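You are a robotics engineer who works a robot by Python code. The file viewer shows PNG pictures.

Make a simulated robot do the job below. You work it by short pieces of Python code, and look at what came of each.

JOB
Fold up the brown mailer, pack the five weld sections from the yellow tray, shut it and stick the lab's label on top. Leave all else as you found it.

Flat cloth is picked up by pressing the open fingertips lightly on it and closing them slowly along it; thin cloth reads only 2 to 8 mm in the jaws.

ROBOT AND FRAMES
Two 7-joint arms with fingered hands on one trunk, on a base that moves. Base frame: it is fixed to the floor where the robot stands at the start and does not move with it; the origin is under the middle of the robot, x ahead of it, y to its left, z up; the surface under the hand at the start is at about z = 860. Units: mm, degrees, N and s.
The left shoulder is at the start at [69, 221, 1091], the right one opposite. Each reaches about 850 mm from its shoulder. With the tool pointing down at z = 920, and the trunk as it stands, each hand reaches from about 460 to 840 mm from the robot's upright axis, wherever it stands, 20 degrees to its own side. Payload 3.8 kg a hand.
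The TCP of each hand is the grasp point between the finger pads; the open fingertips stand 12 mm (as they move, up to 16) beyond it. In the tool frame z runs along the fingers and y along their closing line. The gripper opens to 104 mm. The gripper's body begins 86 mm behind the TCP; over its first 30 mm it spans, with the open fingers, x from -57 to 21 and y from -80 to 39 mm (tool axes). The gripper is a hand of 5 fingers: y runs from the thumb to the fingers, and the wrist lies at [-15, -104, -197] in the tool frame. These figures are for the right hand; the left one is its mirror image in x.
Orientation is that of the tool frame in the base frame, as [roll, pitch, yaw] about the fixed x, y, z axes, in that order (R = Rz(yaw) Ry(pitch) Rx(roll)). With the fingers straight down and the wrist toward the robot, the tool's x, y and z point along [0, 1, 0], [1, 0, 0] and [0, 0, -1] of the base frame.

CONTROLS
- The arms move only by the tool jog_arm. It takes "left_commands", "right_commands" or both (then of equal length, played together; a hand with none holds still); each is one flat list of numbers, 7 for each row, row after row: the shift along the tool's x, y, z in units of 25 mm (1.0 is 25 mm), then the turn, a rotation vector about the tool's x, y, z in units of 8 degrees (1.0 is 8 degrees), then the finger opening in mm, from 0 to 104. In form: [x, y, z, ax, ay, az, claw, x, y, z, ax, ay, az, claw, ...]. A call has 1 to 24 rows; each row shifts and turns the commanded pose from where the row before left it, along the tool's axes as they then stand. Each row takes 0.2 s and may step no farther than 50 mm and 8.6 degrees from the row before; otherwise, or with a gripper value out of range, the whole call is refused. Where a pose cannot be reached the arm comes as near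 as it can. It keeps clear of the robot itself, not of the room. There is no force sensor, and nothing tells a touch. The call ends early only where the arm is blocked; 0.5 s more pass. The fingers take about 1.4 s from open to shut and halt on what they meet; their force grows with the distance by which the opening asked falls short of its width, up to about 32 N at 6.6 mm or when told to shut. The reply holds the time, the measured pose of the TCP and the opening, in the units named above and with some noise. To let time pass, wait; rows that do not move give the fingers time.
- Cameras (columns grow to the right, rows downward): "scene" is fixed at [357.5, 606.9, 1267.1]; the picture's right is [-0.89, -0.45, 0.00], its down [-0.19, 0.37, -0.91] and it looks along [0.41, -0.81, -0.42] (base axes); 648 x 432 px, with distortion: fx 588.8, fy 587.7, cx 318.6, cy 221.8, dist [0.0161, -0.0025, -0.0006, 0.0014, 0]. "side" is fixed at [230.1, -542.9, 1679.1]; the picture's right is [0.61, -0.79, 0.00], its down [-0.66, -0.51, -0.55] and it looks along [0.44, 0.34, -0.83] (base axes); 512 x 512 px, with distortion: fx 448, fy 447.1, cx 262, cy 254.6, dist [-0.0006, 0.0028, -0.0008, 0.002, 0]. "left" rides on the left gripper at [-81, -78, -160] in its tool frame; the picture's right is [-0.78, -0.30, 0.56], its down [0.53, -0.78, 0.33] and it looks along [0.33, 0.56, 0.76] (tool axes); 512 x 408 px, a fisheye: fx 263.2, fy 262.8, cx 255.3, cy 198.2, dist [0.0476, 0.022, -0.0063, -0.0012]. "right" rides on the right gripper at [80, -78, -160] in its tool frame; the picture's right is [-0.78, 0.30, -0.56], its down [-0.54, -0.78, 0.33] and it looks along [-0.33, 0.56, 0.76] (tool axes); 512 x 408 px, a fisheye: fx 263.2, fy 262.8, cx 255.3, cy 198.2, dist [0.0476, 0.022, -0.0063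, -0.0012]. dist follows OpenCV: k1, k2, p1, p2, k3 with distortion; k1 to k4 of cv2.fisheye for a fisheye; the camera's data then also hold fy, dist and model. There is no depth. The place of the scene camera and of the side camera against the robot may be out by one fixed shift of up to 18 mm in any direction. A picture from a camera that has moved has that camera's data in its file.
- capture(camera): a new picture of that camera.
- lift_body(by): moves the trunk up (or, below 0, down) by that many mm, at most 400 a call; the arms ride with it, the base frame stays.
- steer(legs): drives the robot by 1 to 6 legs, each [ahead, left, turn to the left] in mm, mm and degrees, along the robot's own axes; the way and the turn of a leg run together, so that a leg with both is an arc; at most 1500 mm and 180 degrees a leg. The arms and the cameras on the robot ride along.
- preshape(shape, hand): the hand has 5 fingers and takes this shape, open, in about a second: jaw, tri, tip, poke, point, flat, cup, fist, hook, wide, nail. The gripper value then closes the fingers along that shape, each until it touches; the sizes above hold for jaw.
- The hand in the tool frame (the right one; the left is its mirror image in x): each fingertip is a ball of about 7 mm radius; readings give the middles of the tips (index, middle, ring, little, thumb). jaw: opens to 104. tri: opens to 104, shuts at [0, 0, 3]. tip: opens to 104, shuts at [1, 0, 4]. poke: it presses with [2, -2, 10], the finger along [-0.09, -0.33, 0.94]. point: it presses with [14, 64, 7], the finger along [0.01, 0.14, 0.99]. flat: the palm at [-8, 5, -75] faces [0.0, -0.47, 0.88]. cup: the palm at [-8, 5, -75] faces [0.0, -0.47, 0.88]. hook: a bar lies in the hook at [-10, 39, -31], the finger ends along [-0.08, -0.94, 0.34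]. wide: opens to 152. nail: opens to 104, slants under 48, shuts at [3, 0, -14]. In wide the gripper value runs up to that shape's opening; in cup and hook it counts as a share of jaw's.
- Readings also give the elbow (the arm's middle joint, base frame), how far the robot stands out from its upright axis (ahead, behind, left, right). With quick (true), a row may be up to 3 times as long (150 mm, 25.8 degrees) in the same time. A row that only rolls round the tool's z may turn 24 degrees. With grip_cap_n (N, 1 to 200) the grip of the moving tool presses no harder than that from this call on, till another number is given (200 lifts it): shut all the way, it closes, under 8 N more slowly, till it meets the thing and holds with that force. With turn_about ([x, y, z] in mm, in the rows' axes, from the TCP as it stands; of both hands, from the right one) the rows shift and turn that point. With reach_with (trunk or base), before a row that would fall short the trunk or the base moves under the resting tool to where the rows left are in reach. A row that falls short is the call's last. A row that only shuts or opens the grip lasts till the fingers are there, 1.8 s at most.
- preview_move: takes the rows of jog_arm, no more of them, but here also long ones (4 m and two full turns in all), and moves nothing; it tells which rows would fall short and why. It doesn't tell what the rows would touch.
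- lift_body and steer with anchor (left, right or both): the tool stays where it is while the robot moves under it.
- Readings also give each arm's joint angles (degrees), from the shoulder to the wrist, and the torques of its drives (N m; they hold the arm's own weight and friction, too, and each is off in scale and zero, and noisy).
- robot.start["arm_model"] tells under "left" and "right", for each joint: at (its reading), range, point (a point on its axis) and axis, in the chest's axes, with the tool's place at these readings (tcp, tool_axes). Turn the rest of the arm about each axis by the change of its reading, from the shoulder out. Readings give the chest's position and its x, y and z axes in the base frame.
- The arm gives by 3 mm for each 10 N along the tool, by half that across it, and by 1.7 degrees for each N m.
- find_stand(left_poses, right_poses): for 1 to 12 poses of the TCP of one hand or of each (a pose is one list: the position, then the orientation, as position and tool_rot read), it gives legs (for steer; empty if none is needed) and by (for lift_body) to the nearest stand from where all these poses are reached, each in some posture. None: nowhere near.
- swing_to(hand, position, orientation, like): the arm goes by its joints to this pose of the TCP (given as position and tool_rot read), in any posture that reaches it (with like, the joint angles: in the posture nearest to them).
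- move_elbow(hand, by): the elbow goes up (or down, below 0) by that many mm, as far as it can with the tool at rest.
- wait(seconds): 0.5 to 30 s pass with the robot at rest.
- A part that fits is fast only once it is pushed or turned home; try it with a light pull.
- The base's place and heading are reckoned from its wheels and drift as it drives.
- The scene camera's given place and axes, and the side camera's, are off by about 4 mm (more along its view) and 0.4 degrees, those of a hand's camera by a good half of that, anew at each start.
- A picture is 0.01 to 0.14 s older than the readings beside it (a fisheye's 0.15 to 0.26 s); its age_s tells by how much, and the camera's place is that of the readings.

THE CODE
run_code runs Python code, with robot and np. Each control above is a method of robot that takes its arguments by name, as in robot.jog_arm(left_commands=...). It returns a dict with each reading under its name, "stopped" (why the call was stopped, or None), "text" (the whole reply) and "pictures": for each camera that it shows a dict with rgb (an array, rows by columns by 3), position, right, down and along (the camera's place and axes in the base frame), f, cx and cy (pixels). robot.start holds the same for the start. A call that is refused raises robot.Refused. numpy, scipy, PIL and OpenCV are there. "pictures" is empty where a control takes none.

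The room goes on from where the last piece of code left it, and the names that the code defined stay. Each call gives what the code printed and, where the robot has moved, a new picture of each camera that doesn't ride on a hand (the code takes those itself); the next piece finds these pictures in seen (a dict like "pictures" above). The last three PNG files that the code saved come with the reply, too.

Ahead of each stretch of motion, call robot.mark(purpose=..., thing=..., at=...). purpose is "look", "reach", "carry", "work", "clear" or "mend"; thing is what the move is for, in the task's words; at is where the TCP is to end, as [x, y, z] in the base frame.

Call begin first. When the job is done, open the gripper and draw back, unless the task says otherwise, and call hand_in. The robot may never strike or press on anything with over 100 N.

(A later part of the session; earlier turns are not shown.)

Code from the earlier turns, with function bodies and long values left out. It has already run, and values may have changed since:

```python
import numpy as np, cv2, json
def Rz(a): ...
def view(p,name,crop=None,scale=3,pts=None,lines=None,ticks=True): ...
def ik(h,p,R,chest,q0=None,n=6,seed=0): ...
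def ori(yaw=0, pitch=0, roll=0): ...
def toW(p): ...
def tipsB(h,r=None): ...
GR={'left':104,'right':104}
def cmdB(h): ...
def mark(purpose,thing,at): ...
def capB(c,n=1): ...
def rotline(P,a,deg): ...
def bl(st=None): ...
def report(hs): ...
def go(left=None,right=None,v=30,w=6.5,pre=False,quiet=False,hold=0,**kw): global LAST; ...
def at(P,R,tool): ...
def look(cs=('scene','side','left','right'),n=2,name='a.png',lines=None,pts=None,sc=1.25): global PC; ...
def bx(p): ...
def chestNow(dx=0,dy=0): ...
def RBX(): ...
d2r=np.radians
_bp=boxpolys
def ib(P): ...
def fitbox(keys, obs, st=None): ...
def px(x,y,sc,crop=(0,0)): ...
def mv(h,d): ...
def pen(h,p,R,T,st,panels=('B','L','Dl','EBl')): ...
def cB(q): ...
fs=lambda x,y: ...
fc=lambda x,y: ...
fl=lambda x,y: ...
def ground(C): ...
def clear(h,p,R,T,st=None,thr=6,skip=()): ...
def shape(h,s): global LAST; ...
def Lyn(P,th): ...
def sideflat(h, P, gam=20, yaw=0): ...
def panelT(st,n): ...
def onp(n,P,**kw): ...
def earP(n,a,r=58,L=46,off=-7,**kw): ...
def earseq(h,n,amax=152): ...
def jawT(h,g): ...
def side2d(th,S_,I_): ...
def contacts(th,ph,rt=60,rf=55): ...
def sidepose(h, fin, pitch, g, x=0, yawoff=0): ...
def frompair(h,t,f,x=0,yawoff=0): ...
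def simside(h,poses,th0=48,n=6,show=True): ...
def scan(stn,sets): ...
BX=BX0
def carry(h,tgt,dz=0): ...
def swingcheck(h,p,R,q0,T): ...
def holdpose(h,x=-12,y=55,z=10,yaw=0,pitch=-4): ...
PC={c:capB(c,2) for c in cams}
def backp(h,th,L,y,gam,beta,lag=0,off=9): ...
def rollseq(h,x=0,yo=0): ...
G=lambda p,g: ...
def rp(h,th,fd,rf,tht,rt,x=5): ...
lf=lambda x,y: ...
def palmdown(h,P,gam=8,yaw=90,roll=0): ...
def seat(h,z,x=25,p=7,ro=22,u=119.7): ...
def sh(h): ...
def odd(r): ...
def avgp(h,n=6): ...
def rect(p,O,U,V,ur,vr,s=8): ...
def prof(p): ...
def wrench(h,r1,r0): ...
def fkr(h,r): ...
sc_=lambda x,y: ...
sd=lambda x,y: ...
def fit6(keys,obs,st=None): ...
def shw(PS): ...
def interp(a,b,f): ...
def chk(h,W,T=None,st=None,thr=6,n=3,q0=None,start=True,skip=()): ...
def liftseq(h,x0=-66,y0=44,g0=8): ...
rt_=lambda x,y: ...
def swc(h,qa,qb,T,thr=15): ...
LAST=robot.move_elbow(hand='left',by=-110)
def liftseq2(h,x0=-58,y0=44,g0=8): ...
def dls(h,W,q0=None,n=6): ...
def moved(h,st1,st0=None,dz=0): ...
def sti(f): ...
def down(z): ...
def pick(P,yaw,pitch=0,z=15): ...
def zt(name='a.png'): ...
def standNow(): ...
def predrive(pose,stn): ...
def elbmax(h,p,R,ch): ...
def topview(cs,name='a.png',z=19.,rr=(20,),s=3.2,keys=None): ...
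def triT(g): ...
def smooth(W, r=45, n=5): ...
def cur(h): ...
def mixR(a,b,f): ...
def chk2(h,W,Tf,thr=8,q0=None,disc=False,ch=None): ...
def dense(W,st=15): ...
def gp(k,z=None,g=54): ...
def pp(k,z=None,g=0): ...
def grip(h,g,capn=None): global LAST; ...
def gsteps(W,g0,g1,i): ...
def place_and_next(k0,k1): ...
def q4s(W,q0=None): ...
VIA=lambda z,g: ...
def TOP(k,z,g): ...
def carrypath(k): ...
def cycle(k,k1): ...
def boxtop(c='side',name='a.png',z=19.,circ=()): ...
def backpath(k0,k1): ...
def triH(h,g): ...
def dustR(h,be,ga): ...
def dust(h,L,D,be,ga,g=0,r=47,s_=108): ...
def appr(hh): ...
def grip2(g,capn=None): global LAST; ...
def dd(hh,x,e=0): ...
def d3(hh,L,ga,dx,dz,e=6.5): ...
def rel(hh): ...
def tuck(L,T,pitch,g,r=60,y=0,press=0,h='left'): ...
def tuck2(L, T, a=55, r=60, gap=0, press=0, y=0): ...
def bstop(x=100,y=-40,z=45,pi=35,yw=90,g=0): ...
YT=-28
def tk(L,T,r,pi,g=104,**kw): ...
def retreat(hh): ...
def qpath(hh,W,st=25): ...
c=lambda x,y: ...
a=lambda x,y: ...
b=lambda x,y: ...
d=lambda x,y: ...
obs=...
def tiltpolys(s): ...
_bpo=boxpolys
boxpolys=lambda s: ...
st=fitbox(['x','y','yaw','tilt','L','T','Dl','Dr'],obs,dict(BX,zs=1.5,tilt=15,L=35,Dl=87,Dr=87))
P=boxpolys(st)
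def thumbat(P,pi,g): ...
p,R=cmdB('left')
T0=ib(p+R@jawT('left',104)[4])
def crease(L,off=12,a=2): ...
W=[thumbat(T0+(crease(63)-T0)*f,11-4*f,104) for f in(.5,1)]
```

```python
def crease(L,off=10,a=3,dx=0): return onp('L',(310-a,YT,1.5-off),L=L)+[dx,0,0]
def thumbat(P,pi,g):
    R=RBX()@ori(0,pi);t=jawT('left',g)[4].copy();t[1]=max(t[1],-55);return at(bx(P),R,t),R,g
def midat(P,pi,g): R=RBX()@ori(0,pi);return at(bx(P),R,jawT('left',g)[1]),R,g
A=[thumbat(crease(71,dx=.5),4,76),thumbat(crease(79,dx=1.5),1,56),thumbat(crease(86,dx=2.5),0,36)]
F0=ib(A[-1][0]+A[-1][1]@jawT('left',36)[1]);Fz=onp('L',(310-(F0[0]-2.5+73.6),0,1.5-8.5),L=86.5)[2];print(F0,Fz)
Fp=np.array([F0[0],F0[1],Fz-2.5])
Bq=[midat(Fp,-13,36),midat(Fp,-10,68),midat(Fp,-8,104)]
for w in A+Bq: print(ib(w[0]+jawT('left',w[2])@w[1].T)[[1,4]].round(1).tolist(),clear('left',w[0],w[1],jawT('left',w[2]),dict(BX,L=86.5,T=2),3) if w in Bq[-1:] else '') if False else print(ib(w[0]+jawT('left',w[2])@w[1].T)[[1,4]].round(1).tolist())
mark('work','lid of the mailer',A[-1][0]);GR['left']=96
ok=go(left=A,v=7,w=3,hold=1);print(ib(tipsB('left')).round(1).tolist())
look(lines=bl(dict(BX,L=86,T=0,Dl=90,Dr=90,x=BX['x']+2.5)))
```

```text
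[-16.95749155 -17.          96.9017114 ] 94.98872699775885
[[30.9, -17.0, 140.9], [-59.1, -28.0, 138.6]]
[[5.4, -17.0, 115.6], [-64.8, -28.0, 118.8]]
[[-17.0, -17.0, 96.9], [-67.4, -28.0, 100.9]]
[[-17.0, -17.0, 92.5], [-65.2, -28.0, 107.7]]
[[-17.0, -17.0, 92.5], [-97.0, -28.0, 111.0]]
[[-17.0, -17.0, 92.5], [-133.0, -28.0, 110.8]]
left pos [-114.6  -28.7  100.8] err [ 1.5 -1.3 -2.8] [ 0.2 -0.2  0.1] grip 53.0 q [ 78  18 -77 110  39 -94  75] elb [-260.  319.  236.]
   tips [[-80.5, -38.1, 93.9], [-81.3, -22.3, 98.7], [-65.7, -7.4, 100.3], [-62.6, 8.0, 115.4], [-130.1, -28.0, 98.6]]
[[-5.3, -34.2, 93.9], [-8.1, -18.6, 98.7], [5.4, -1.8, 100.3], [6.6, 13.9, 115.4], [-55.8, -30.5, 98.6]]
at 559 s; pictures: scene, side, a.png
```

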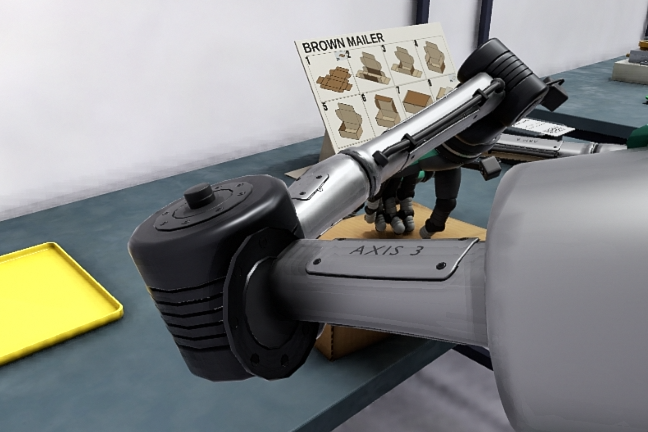

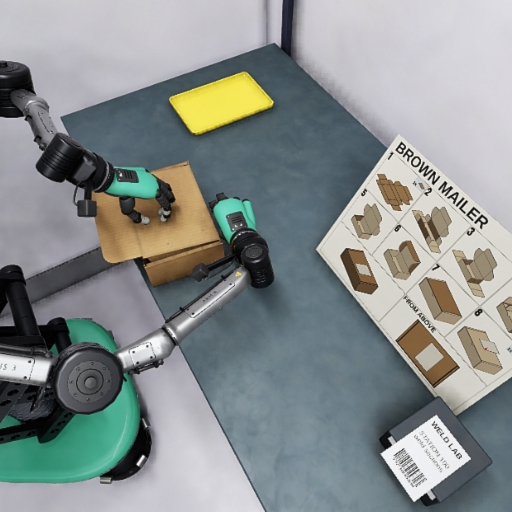

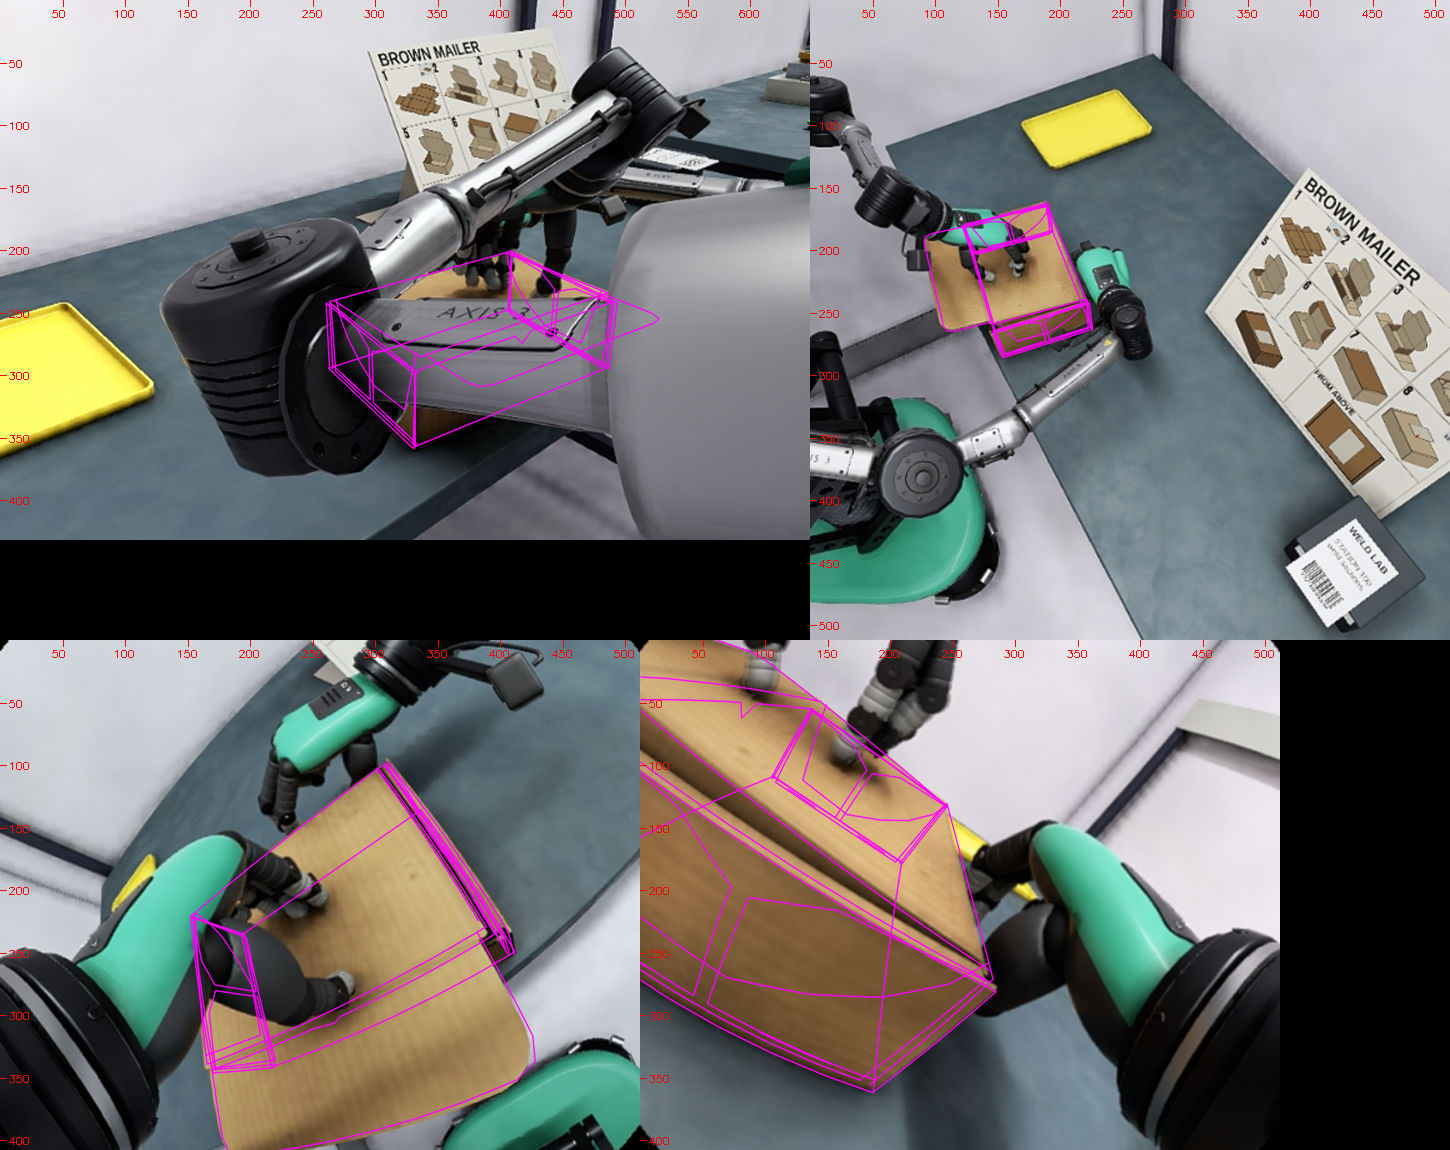

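```python
tl=np.array(LAST['left_fingertips']);print(tl)
p,R=cmdB('left');anchor=p+R@np.array([-6,35,6.5])+np.array([0,0,-1.5])
def piv(pi,y,z,g): R_=RBX()@ori(0,pi);return at(anchor,R_,(-6,y,z)),R_,g
Bq=[piv(-12,35,6.5,36)]
mark('work','tuck flap of the lid',piv(-9,58.3,3.5,104)[0])
go(left=Bq,v=6,w=3.5,quiet=True);print(ib(tipsB('left')).round(1).tolist())
GR['left']=58
go(left=[piv(-11,46,6,78),piv(-9,58.3,3.5,104)],v=4.5,w=3,hold=1);print(ib(tipsB('left')).round(1).tolist(),LAST['left_fingertips'])
look(lines=bl(dict(BX,L=86.5,T=0,Dl=90,Dr=90,x=BX['x']+2.5)))
```

```text
[[ -5.1  35.    7. ]
 [ 10.5  32.2   2.2]
 [ 27.3  45.8   0.8]
 [ 43.   47.  -14.3]
 [ -1.3 -15.5   2.1]]
[[-15.3, -33.3, 98.8], [-15.7, -16.6, 99.1], [-14.0, -0.7, 102.4], [-9.8, 15.6, 113.6], [-66.2, -27.8, 110.8]]
left pos [-136.8  -23.5  106.9] err [ 1.1  1.1 -1.2] [0.2 0.1 0.1] grip 97.2 q [ 77  17 -74 108  48 -98  72] elb [-261.  316.  242.]
   tips [[-80.6, -37.2, 94.6], [-66.7, -21.2, 93.2], [-76.2, -3.4, 98.1], [-72.9, 11.5, 116.1], [-195.1, -16.2, 115.4]]
[[-5.5, -33.3, 94.6], [6.3, -15.6, 93.2], [-5.5, 0.8, 98.1], [-4.0, 16.0, 116.1], [-121.7, -27.0, 115.4]] [[-6.6, 58.7, 3.0], [11.0, 70.6, 2.6], [27.5, 58.3, -0.3], [42.7, 56.9, -18.3], [-0.1, -59.3, 0.9]]
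at 563 s; pictures: scene, side, a.png
```

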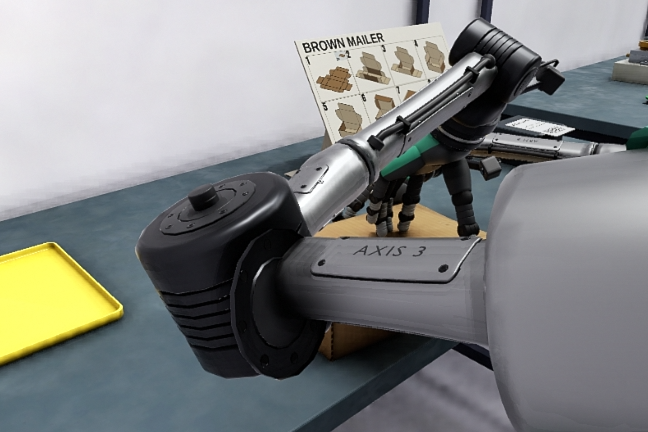

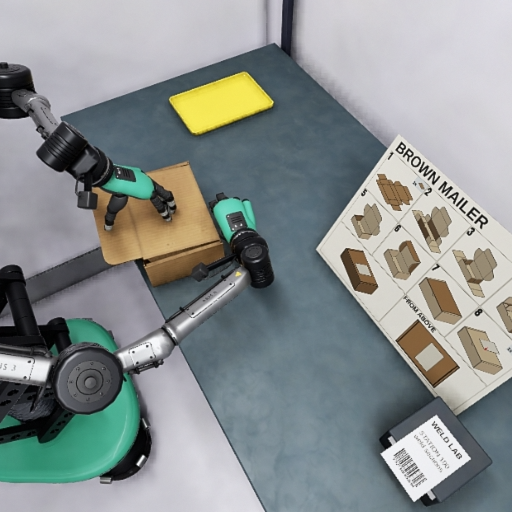

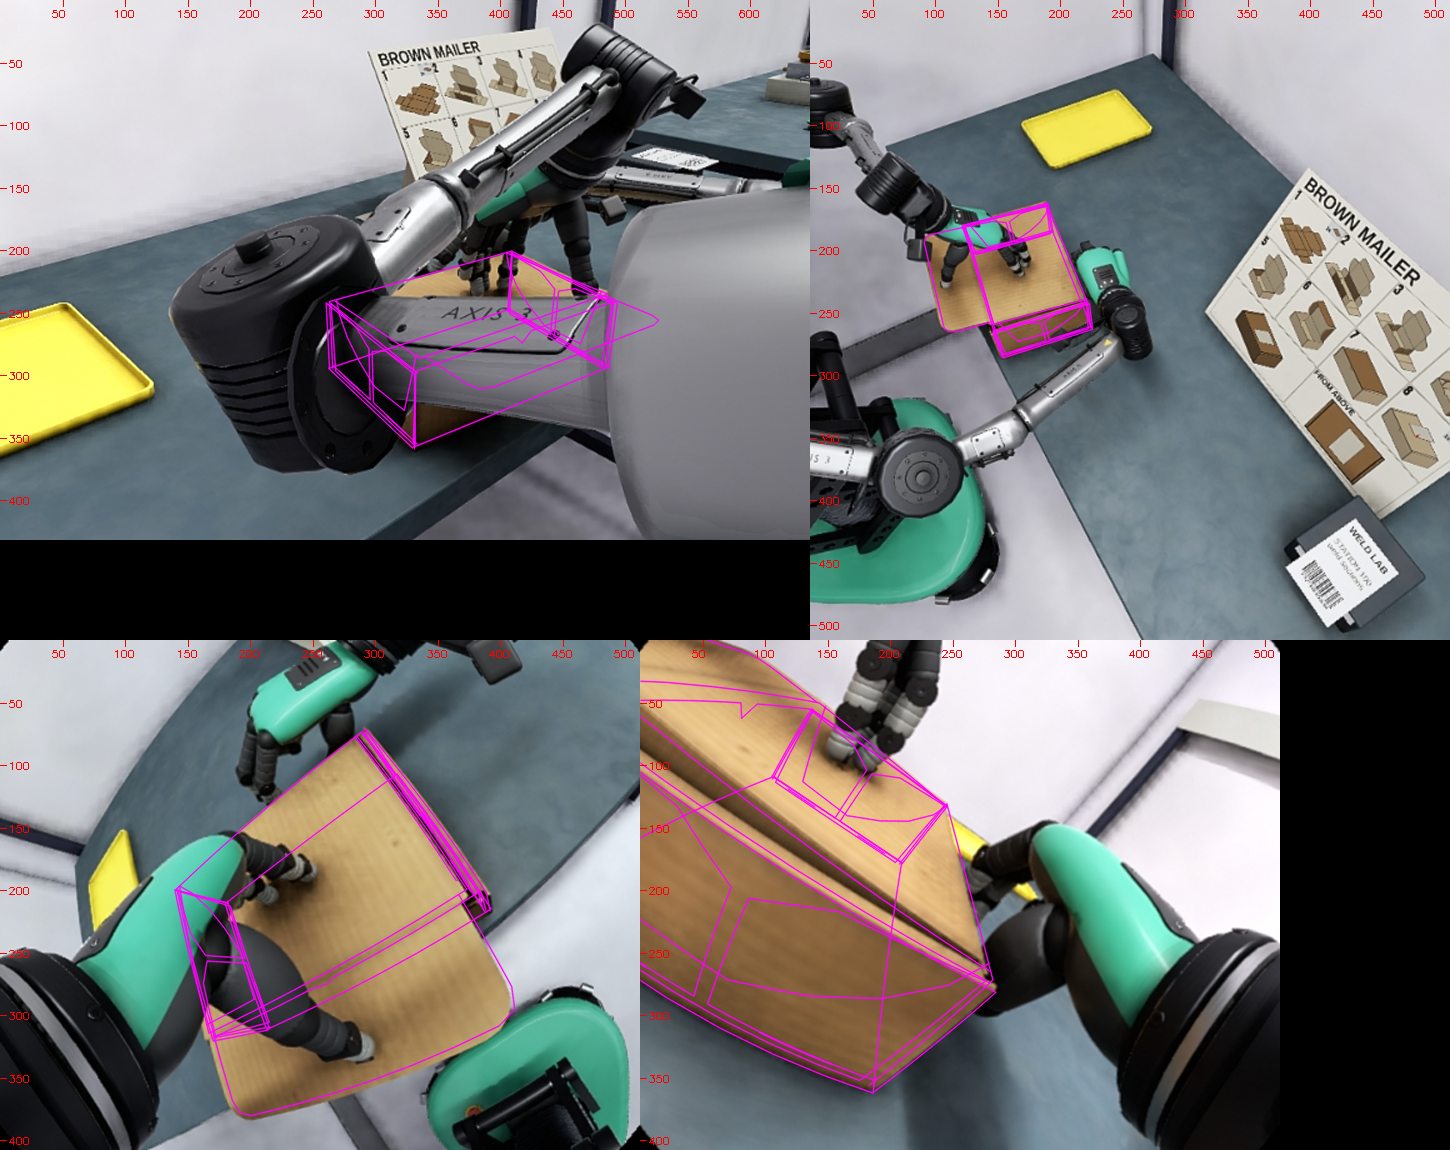

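```python
BX['x']+=2.5;BX['y']-=.3;BX.update(L=86.5,T=0,Dl=89,Dr=89)
def tk(L,T,r,pi,dx=0,dz=0,g=104,th=(0,-59,1.5)):
    R=RBX()@ori(0,pi);P=onp('T',(310+r,YT,1.5-10),L=L,T=T)+[dx,0,dz];return at(bx(P),R,th),R,g
T1=[(87,15,51,8),(87.5,30,50,16,1),(86.5,45,49,24,2),(85,60,48,29,3)]
W=[piv(0,58.3,3.5,104)]+[tk(*x) for x in T1]
for w,x in zip(W,[(87,6)]+T1): print(ib(w[0]+jawT('left',104)@w[1].T)[[1,4]].round(1).tolist(),clear('left',w[0],w[1],jawT('left',104),dict(BX,L=x[0],T=x[1]),6))
mark('work','tuck flap of the lid',W[-1][0])
go(left=W,v=7,w=4);print(ib(tipsB('left')).round(1).tolist(),LAST['left_fingertips'],ib(tipsB('right')).round(1).tolist())
look(lines=bl(dict(BX,L=85,T=60)))
```

```text
[[-8.8, -17.0, 95.1], [-126.3, -28.0, 97.1]] middle3/L:1 thumb3/T:2 index3/L:2 ring3/L:6
[[-8.6, -17.0, 101.6], [-125.2, -28.0, 87.2]] thumb3/T:-0
[[-7.7, -17.0, 103.1], [-121.2, -28.0, 72.6]] thumb3/T:-1
[[-6.2, -17.0, 110.5], [-114.4, -28.0, 64.6]] thumb3/T:-1
[[-1.7, -17.0, 115.2], [-105.5, -28.0, 60.0]] thumb3/T:-3
left pos [-129.3  -24.1   89.5] err [-2.5  1.8 -0.6] [ 0.3  0.7 -0.2] grip 95.7 q [ 75  23 -94 124   2 -94  91] elb [-272.  340.  222.]
   tips [[-77.5, -37.7, 114.7], [-74.4, -20.8, 113.7], [-73.4, -4.8, 117.9], [-82.0, 13.5, 134.6], [-180.8, -15.7, 60.0]]
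[[-4.9, -33.4, 114.7], [-4.0, -16.3, 113.7], [-5.0, -0.3, 117.9], [-15.8, 16.8, 134.6], [-110.1, -24.7, 60.0]] [[-6.6, 58.7, 3.0], [10.5, 59.0, 4.3], [26.5, 60.0, 0.1], [43.6, 58.3, -19.7], [1.5, -59.9, 1.3]] [[92.5, -19.4, 52.1], [111.5, -19.6, 51.5], [126.8, -78.1, 83.1], [138.6, -82.6, 88.2], [102.2, -57.3, 26.5]]
at 565 s; pictures: scene, side, a.png
```

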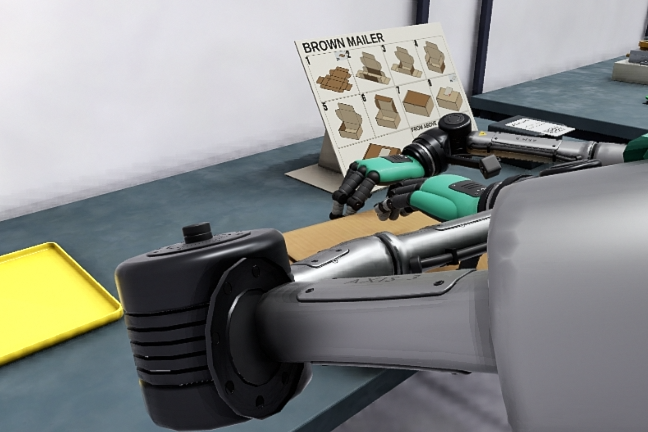

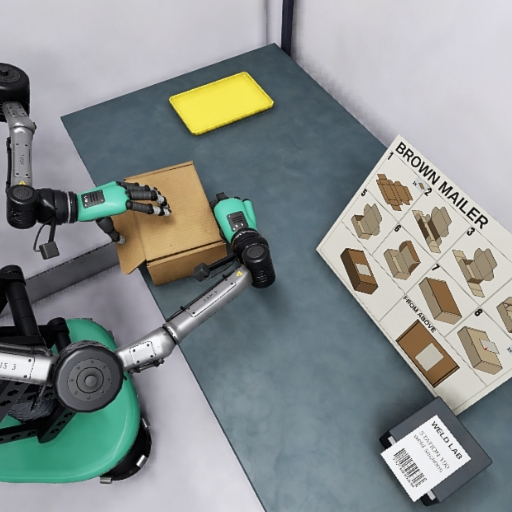

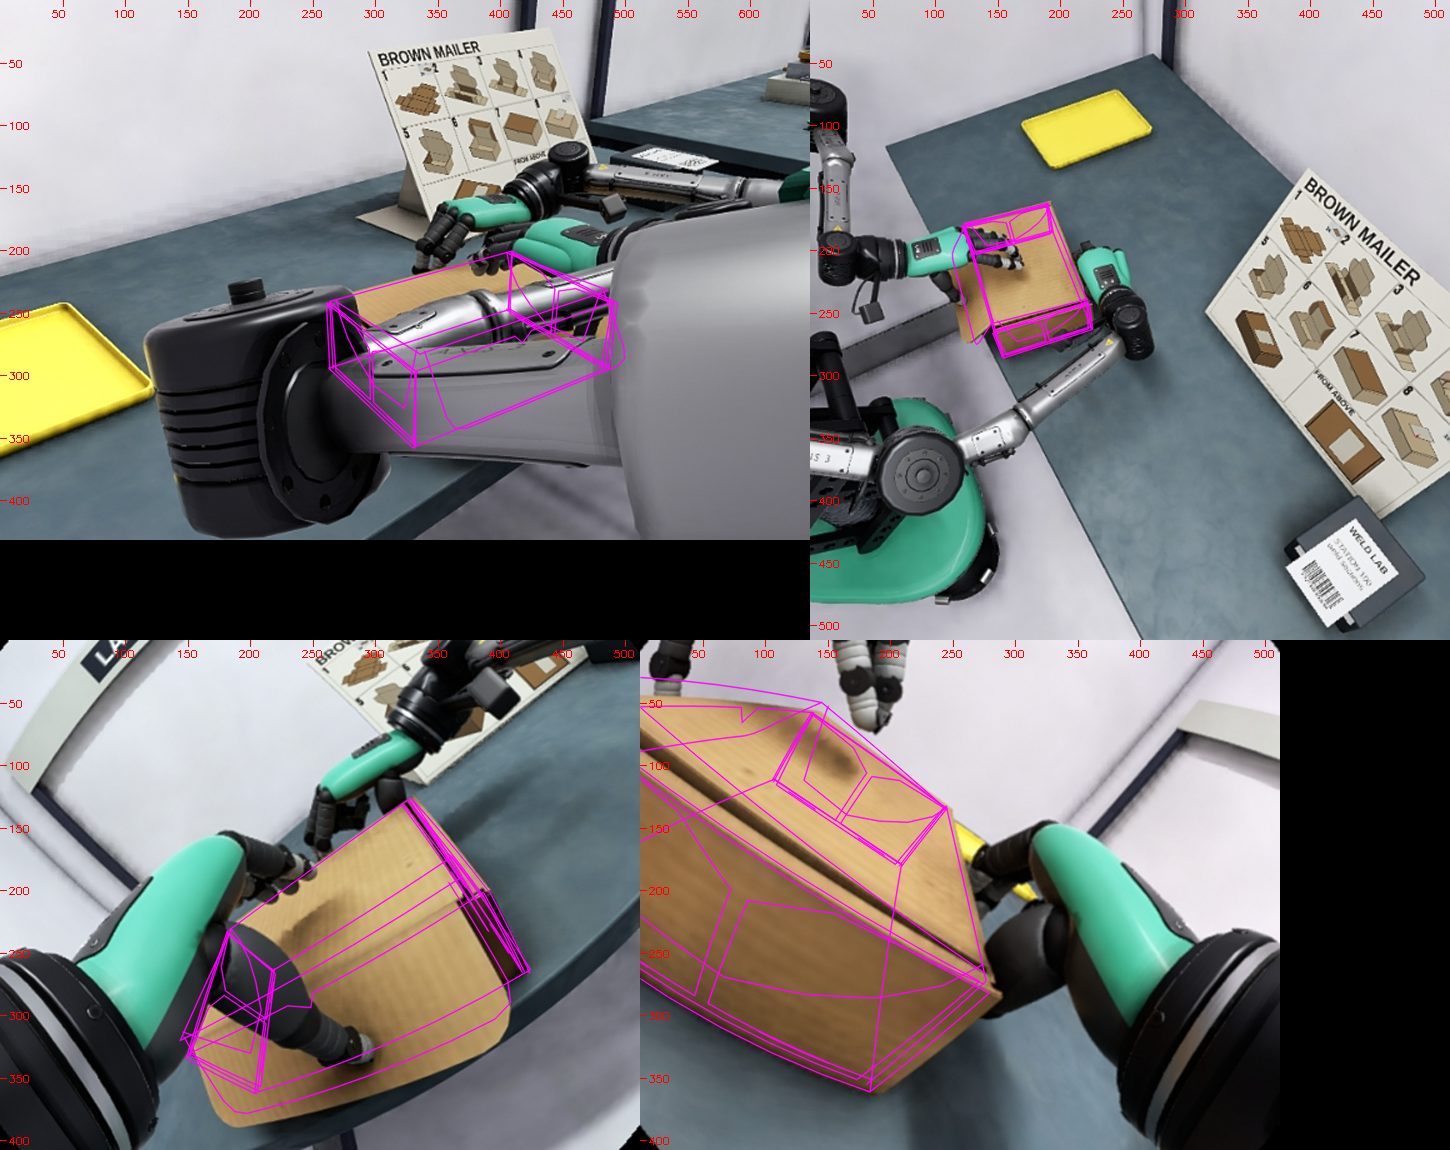

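```python
PC['side']=capB('side',6);PC['left']=capB('left',4);PC['right']=capB('right',4)
view(G(PC['side'],.7),'a.png',(100,150,245,300),6)
view(G(PC['left'],.7),'b.png',(130,110,440,400),3.5)
```

```text
at 568 s; pictures: a.png, b.png
```

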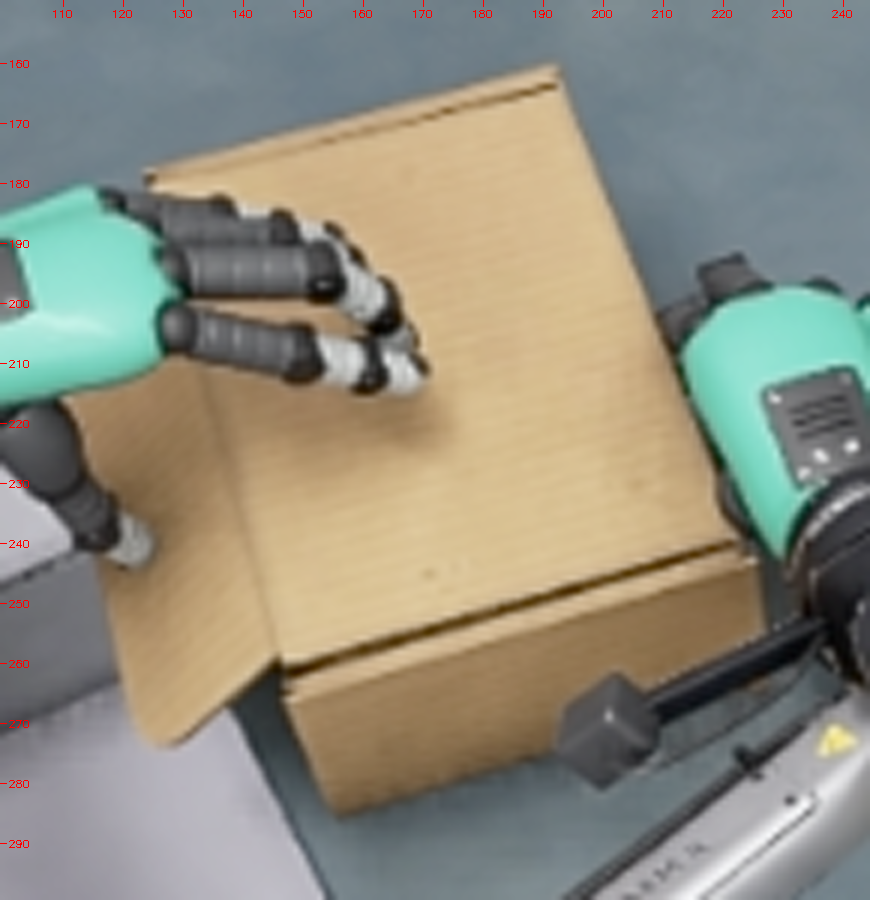

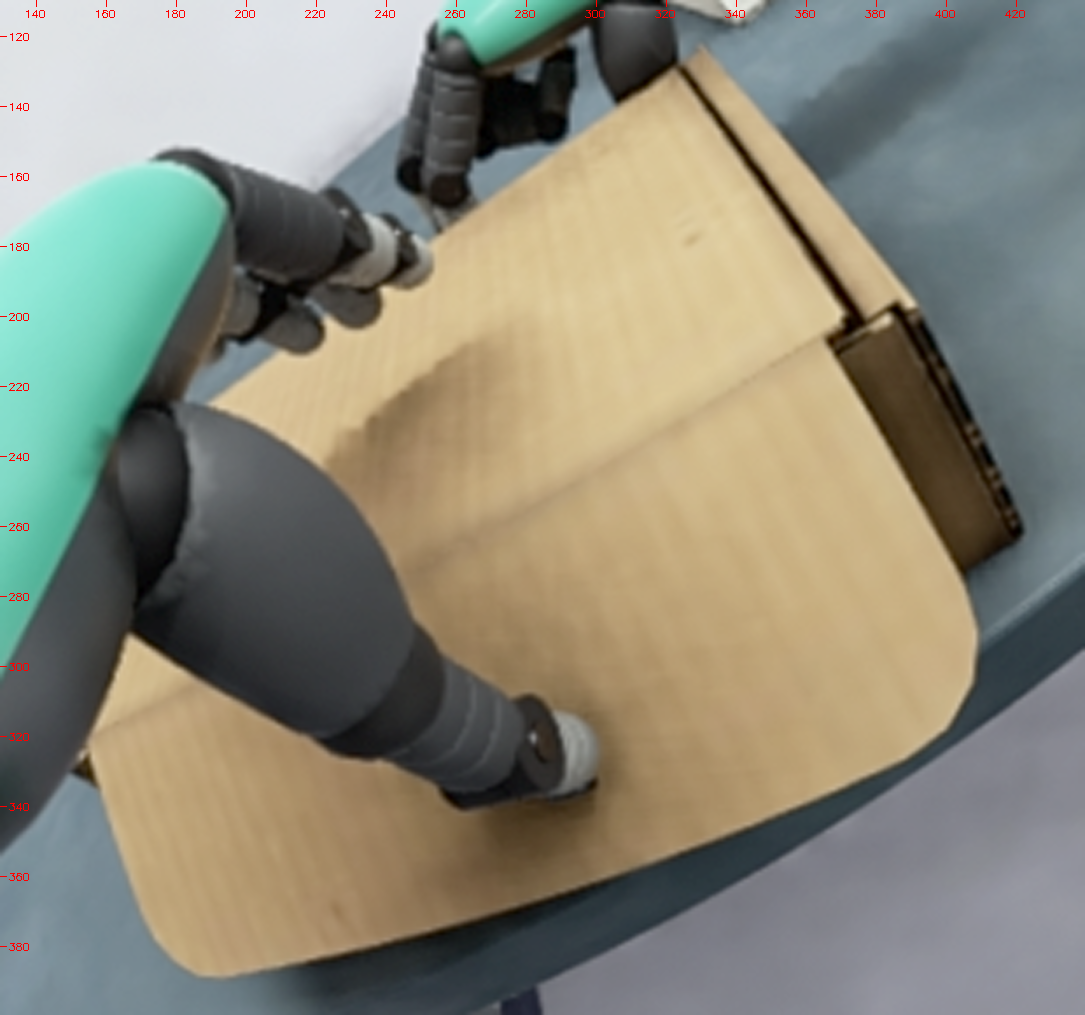

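```python
b=lambda x,y:px(x,y,6,(100,150));c=lambda x,y:px(x,y,3.5,(130,110))
oS=[('side',b(338,815),'Or',0),('side',b(286,700),'Or',1),('side',b(756,566),'Or',2),('side',b(557,66),'Ol',2),('side',b(146,172),'Ol',1),('side',b(283,668),'L',1),('side',b(110,600),'T',(3,4)),('side',b(225,708),'T',(0,1))]
oL=[('left',c(1022,530),'Or',0),('left',c(916,309),'Or',1),('left',c(703,47),'Or',2),('left',c(846,321),'L',1),('left',c(680,68),'L',0),('left',c(600,883),'T',(3,4)),('left',c(320,962),'T',(3,4)),('left',c(850,780),'T',(3,4)),('left',c(900,460),'T',(0,1)),('left',c(92,738),'T',7)]
b0=dict(BX,zs=1.5,L=87,T=46)
s1=fitbox(['x','y','yaw','L','T'],oS,b0);s2=fitbox(['x','y','yaw','L','T'],oL,b0);print(BX['x'],BX['y'],BX['yaw'])
def thumbrel(s):
    t=(tipsB('left')[4]-[s['x'],s['y'],0])@Rz(s['yaw']);u=np.linalg.inv(panelT(s,'T'))@np.r_[t,1];print('thumb',t.round(1),'r',round(u[0]-310,1),'off',round(1.5-u[2],1))
thumbrel(s2)
```

```text
{'x': -63.9, 'y': -6.4, 'yaw': -8.4, 'L': 89.6, 'T': 38.4} res [-1.   0.3 -0.2  0.  -0.8 -0.5  0.3  0.7  0.   0.5  1.6 -0.5 -0.  -0.1]
{'x': -62.2, 'y': -7.0, 'yaw': -7.9, 'L': 89.7, 'T': 35.2} res [ 0.8  1.2 -0.2  0.7 -0.4  2.   0.9 -1.3 -2.   0.1 -0.5 -0.4  0.8  0.
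  1.7 -1.1]
-68.4 -5.2 -7.3
thumb [-116.2  -24.9   60. ] r 46.9 off 6.7
at 568 s; pictures: none, as the robot has not moved
```

```python
BX.update(x=-62.5,y=-6.8,yaw=-8,L=89.6,T=36)
YT=-26
def tk(L,T,r,pi,dx=0,dz=0,g=104,th=(0,-59,1.5)):
    R=RBX()@ori(0,pi);P=onp('T',(310+r,YT,1.5-7),L=L,T=T)+[dx,0,dz];return at(bx(P),R,th),R,g
p,R=cmdB('left');print('cmd thumb',ib(p+R@[0,-59,1.5]).round(1))
T2=[(87,50,47,30,4),(85,63,46,32,6,1),(81.5,75,45,33,8,2),(76,85,44,33,10,2)]
W=[tk(*x) for x in T2]
for w,x in zip(W,T2): print(ib(w[0]+jawT('left',104)@w[1].T)[[1,4]].round(1).tolist(),clear('left',w[0]-RBX()@[x[4],0,0],w[1],jawT('left',104),dict(BX,L=x[0],T=x[1]),6))
mark('work','tuck flap of the lid',W[-1][0])
go(left=W,v=5,w=4);print(ib(tipsB('left')).round(1).tolist(),LAST['left_fingertips'],ib(tipsB('right')).round(1).tolist());report(['right'])
look(lines=bl(dict(BX,L=76,T=85)))
```

```text
cmd thumb [-111.9  -28.5   60.2]
[[-3.5, -15.0, 115.7], [-106.3, -26.0, 58.7]] thumb3/T:-3
[[3.7, -15.0, 119.9], [-97.0, -26.0, 59.3]] thumb3/T:-3
[[11.6, -15.0, 128.7], [-88.0, -26.0, 66.4]] thumb3/T:-2
[[19.9, -15.0, 142.2], [-79.7, -26.0, 79.9]] thumb3/T:-3 thumb3/F:2
left pos [-102.8  -28.5  113.7] err [-5.3 -0.4  0.2] [ 0.2  0.6 -0.2] grip 96.3 q [ 78  23 -93 122   1 -91  90] elb [-268.  346.  232.]
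   tips [[-53.1, -42.4, 142.6], [-49.8, -25.6, 141.7], [-48.9, -9.6, 145.8], [-58.3, 9.0, 161.6], [-154.8, -20.2, 80.7]]
[[14.2, -34.0, 142.6], [15.2, -16.9, 141.7], [13.9, -0.9, 145.8], [1.9, 16.2, 161.6], [-89.5, -26.1, 80.7]] [[-6.6, 58.7, 3.0], [10.5, 59.0, 4.3], [26.5, 60.0, 0.1], [43.6, 58.3, -19.7], [0.8, -62.1, -0.3]] [[91.9, -18.5, 53.1], [109.1, -17.9, 53.2], [124.1, -76.5, 87.2], [135.0, -81.5, 91.4], [100.0, -55.2, 29.8]]
right pos [ 30.3 -58.4  44.2] err [ 2.5 -2.8  2.2] [ 0.2  0.3 -0. ] grip 27.3 q [ 57  31 -46  57 -57  67  96] elb [-310. -317.  174.]
   tips [[25.9, -37.9, 53.1], [43.1, -39.7, 53.2], [49.7, -99.8, 87.2], [59.8, -106.3, 91.4], [28.8, -75.4, 29.8]]
at 570 s; pictures: scene, side, a.png
```

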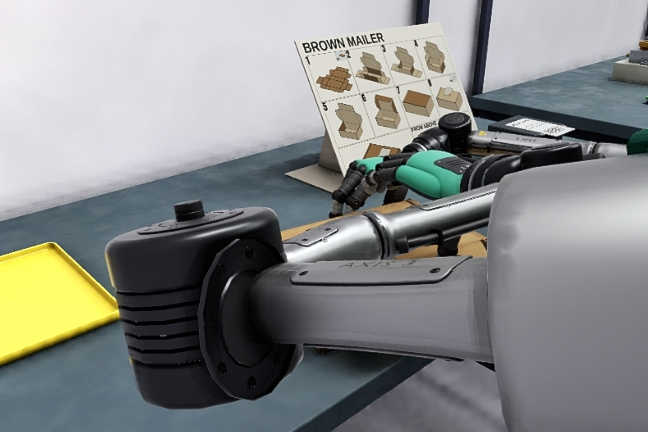

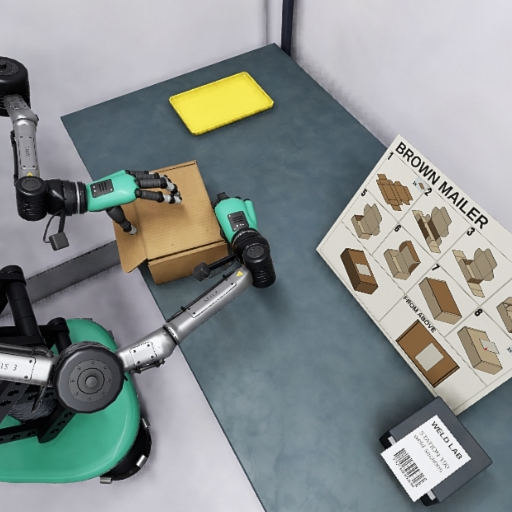

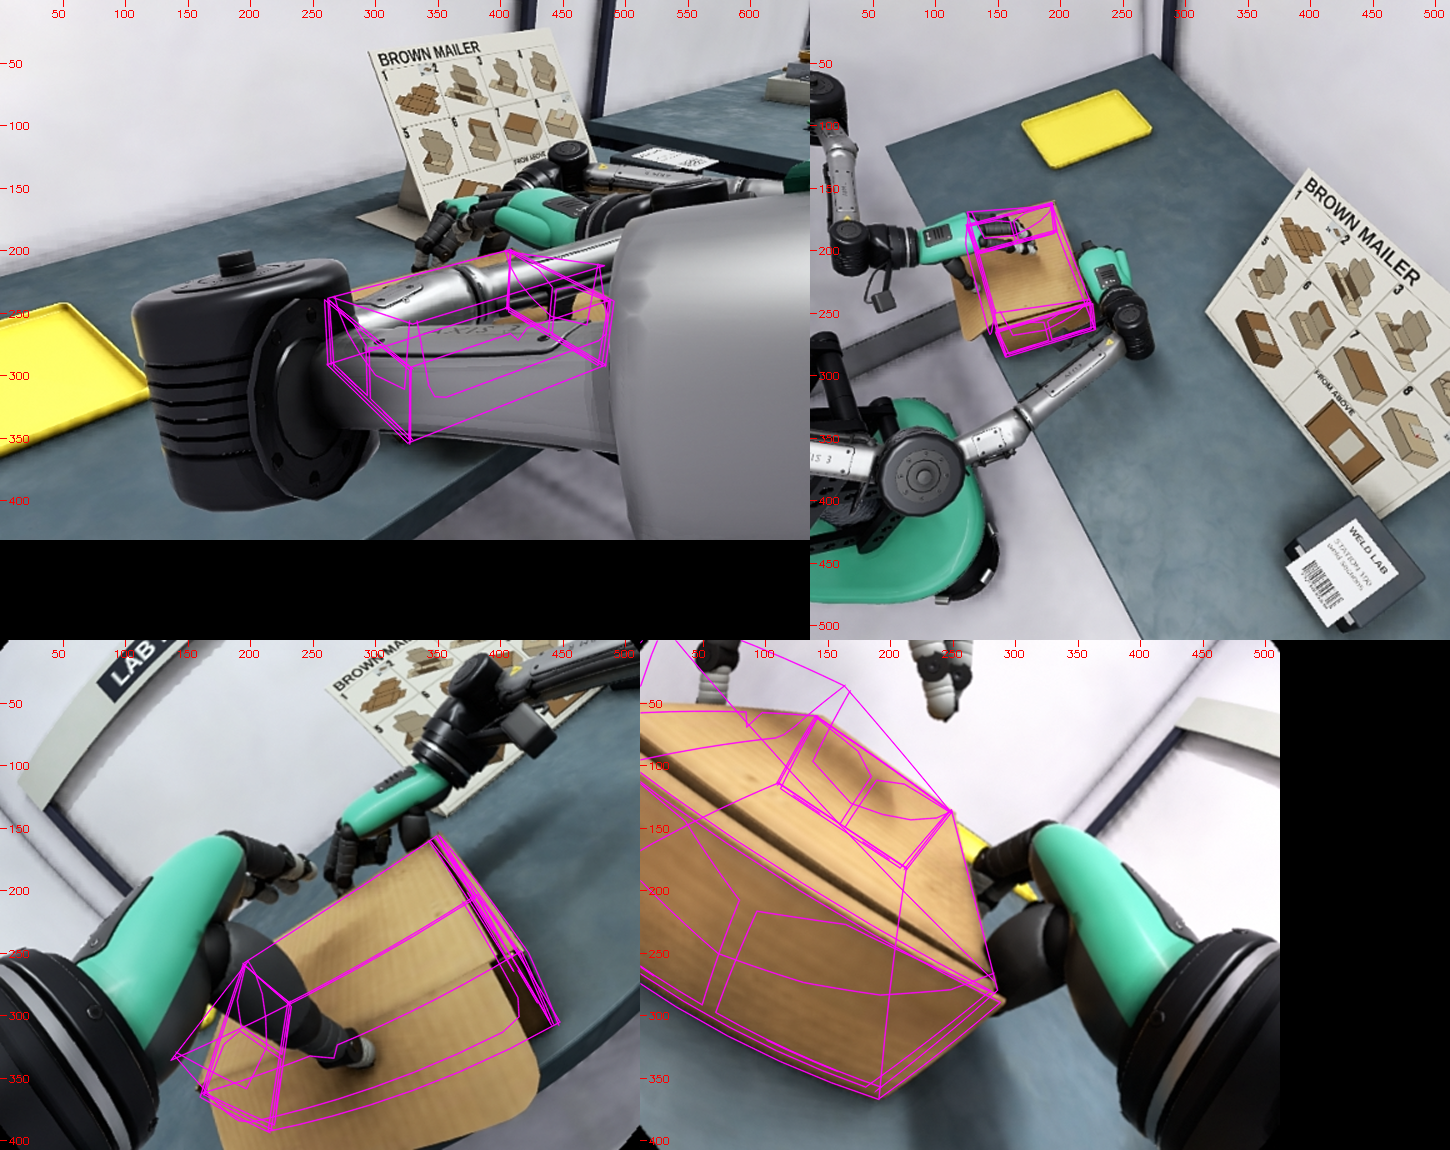

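```python
import inspect
look(lines=None,n=3,name='a.png')
look(lines=bl(dict(BX,T=42,zs=1.5)),n=3,name='b.png')
report(['left','right'])
print(standNow()); print(LAST.keys())
```

```text
left pos [-102.8  -28.5  113.7] err [-5.3 -0.4  0.2] [ 0.2  0.6 -0.2] grip 96.3 q [ 78  23 -93 122   1 -91  90] elb [-268.  346.  232.]
   tips [[-53.1, -42.4, 142.6], [-49.8, -25.6, 141.7], [-48.9, -9.6, 145.8], [-58.3, 9.0, 161.6], [-154.8, -20.2, 80.7]]
right pos [ 30.3 -58.4  44.2] err [ 2.5 -2.8  2.2] [ 0.2  0.3 -0. ] grip 27.3 q [ 57  31 -46  57 -57  67  96] elb [-310. -317.  174.]
   tips [[25.9, -37.9, 53.1], [43.1, -39.7, 53.2], [49.7, -99.8, 87.2], [59.8, -106.3, 91.4], [28.8, -75.4, 29.8]]
(left=None, right=None, v=30, w=6.5, pre=False, quiet=False, hold=0, **kw)
(np.float64(-568.813857969721), np.float64(29.809282583502462), np.float64(0.9918012854703289))
dict_keys(['stopped', 'text', 't', 'left_position', 'left_tool_rot', 'left_grip_width', 'left_shape', 'left_fingertips', 'left_joint angles', 'left_joint torques', 'left_elbow', 'right_position', 'right_tool_rot', 'right_grip_width', 'right_shape', 'right_fingertips', 'right_joint angles', 'right_joint torques', 'right_elbow', "left joints allow a turn about the tool's z of", 'trunk travel left (down, up)', 'robot x, y, heading', 'stands out', 'chest position', 'chest axes', 'pictures'])
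at 574 s; pictures: a.png, b.png
```

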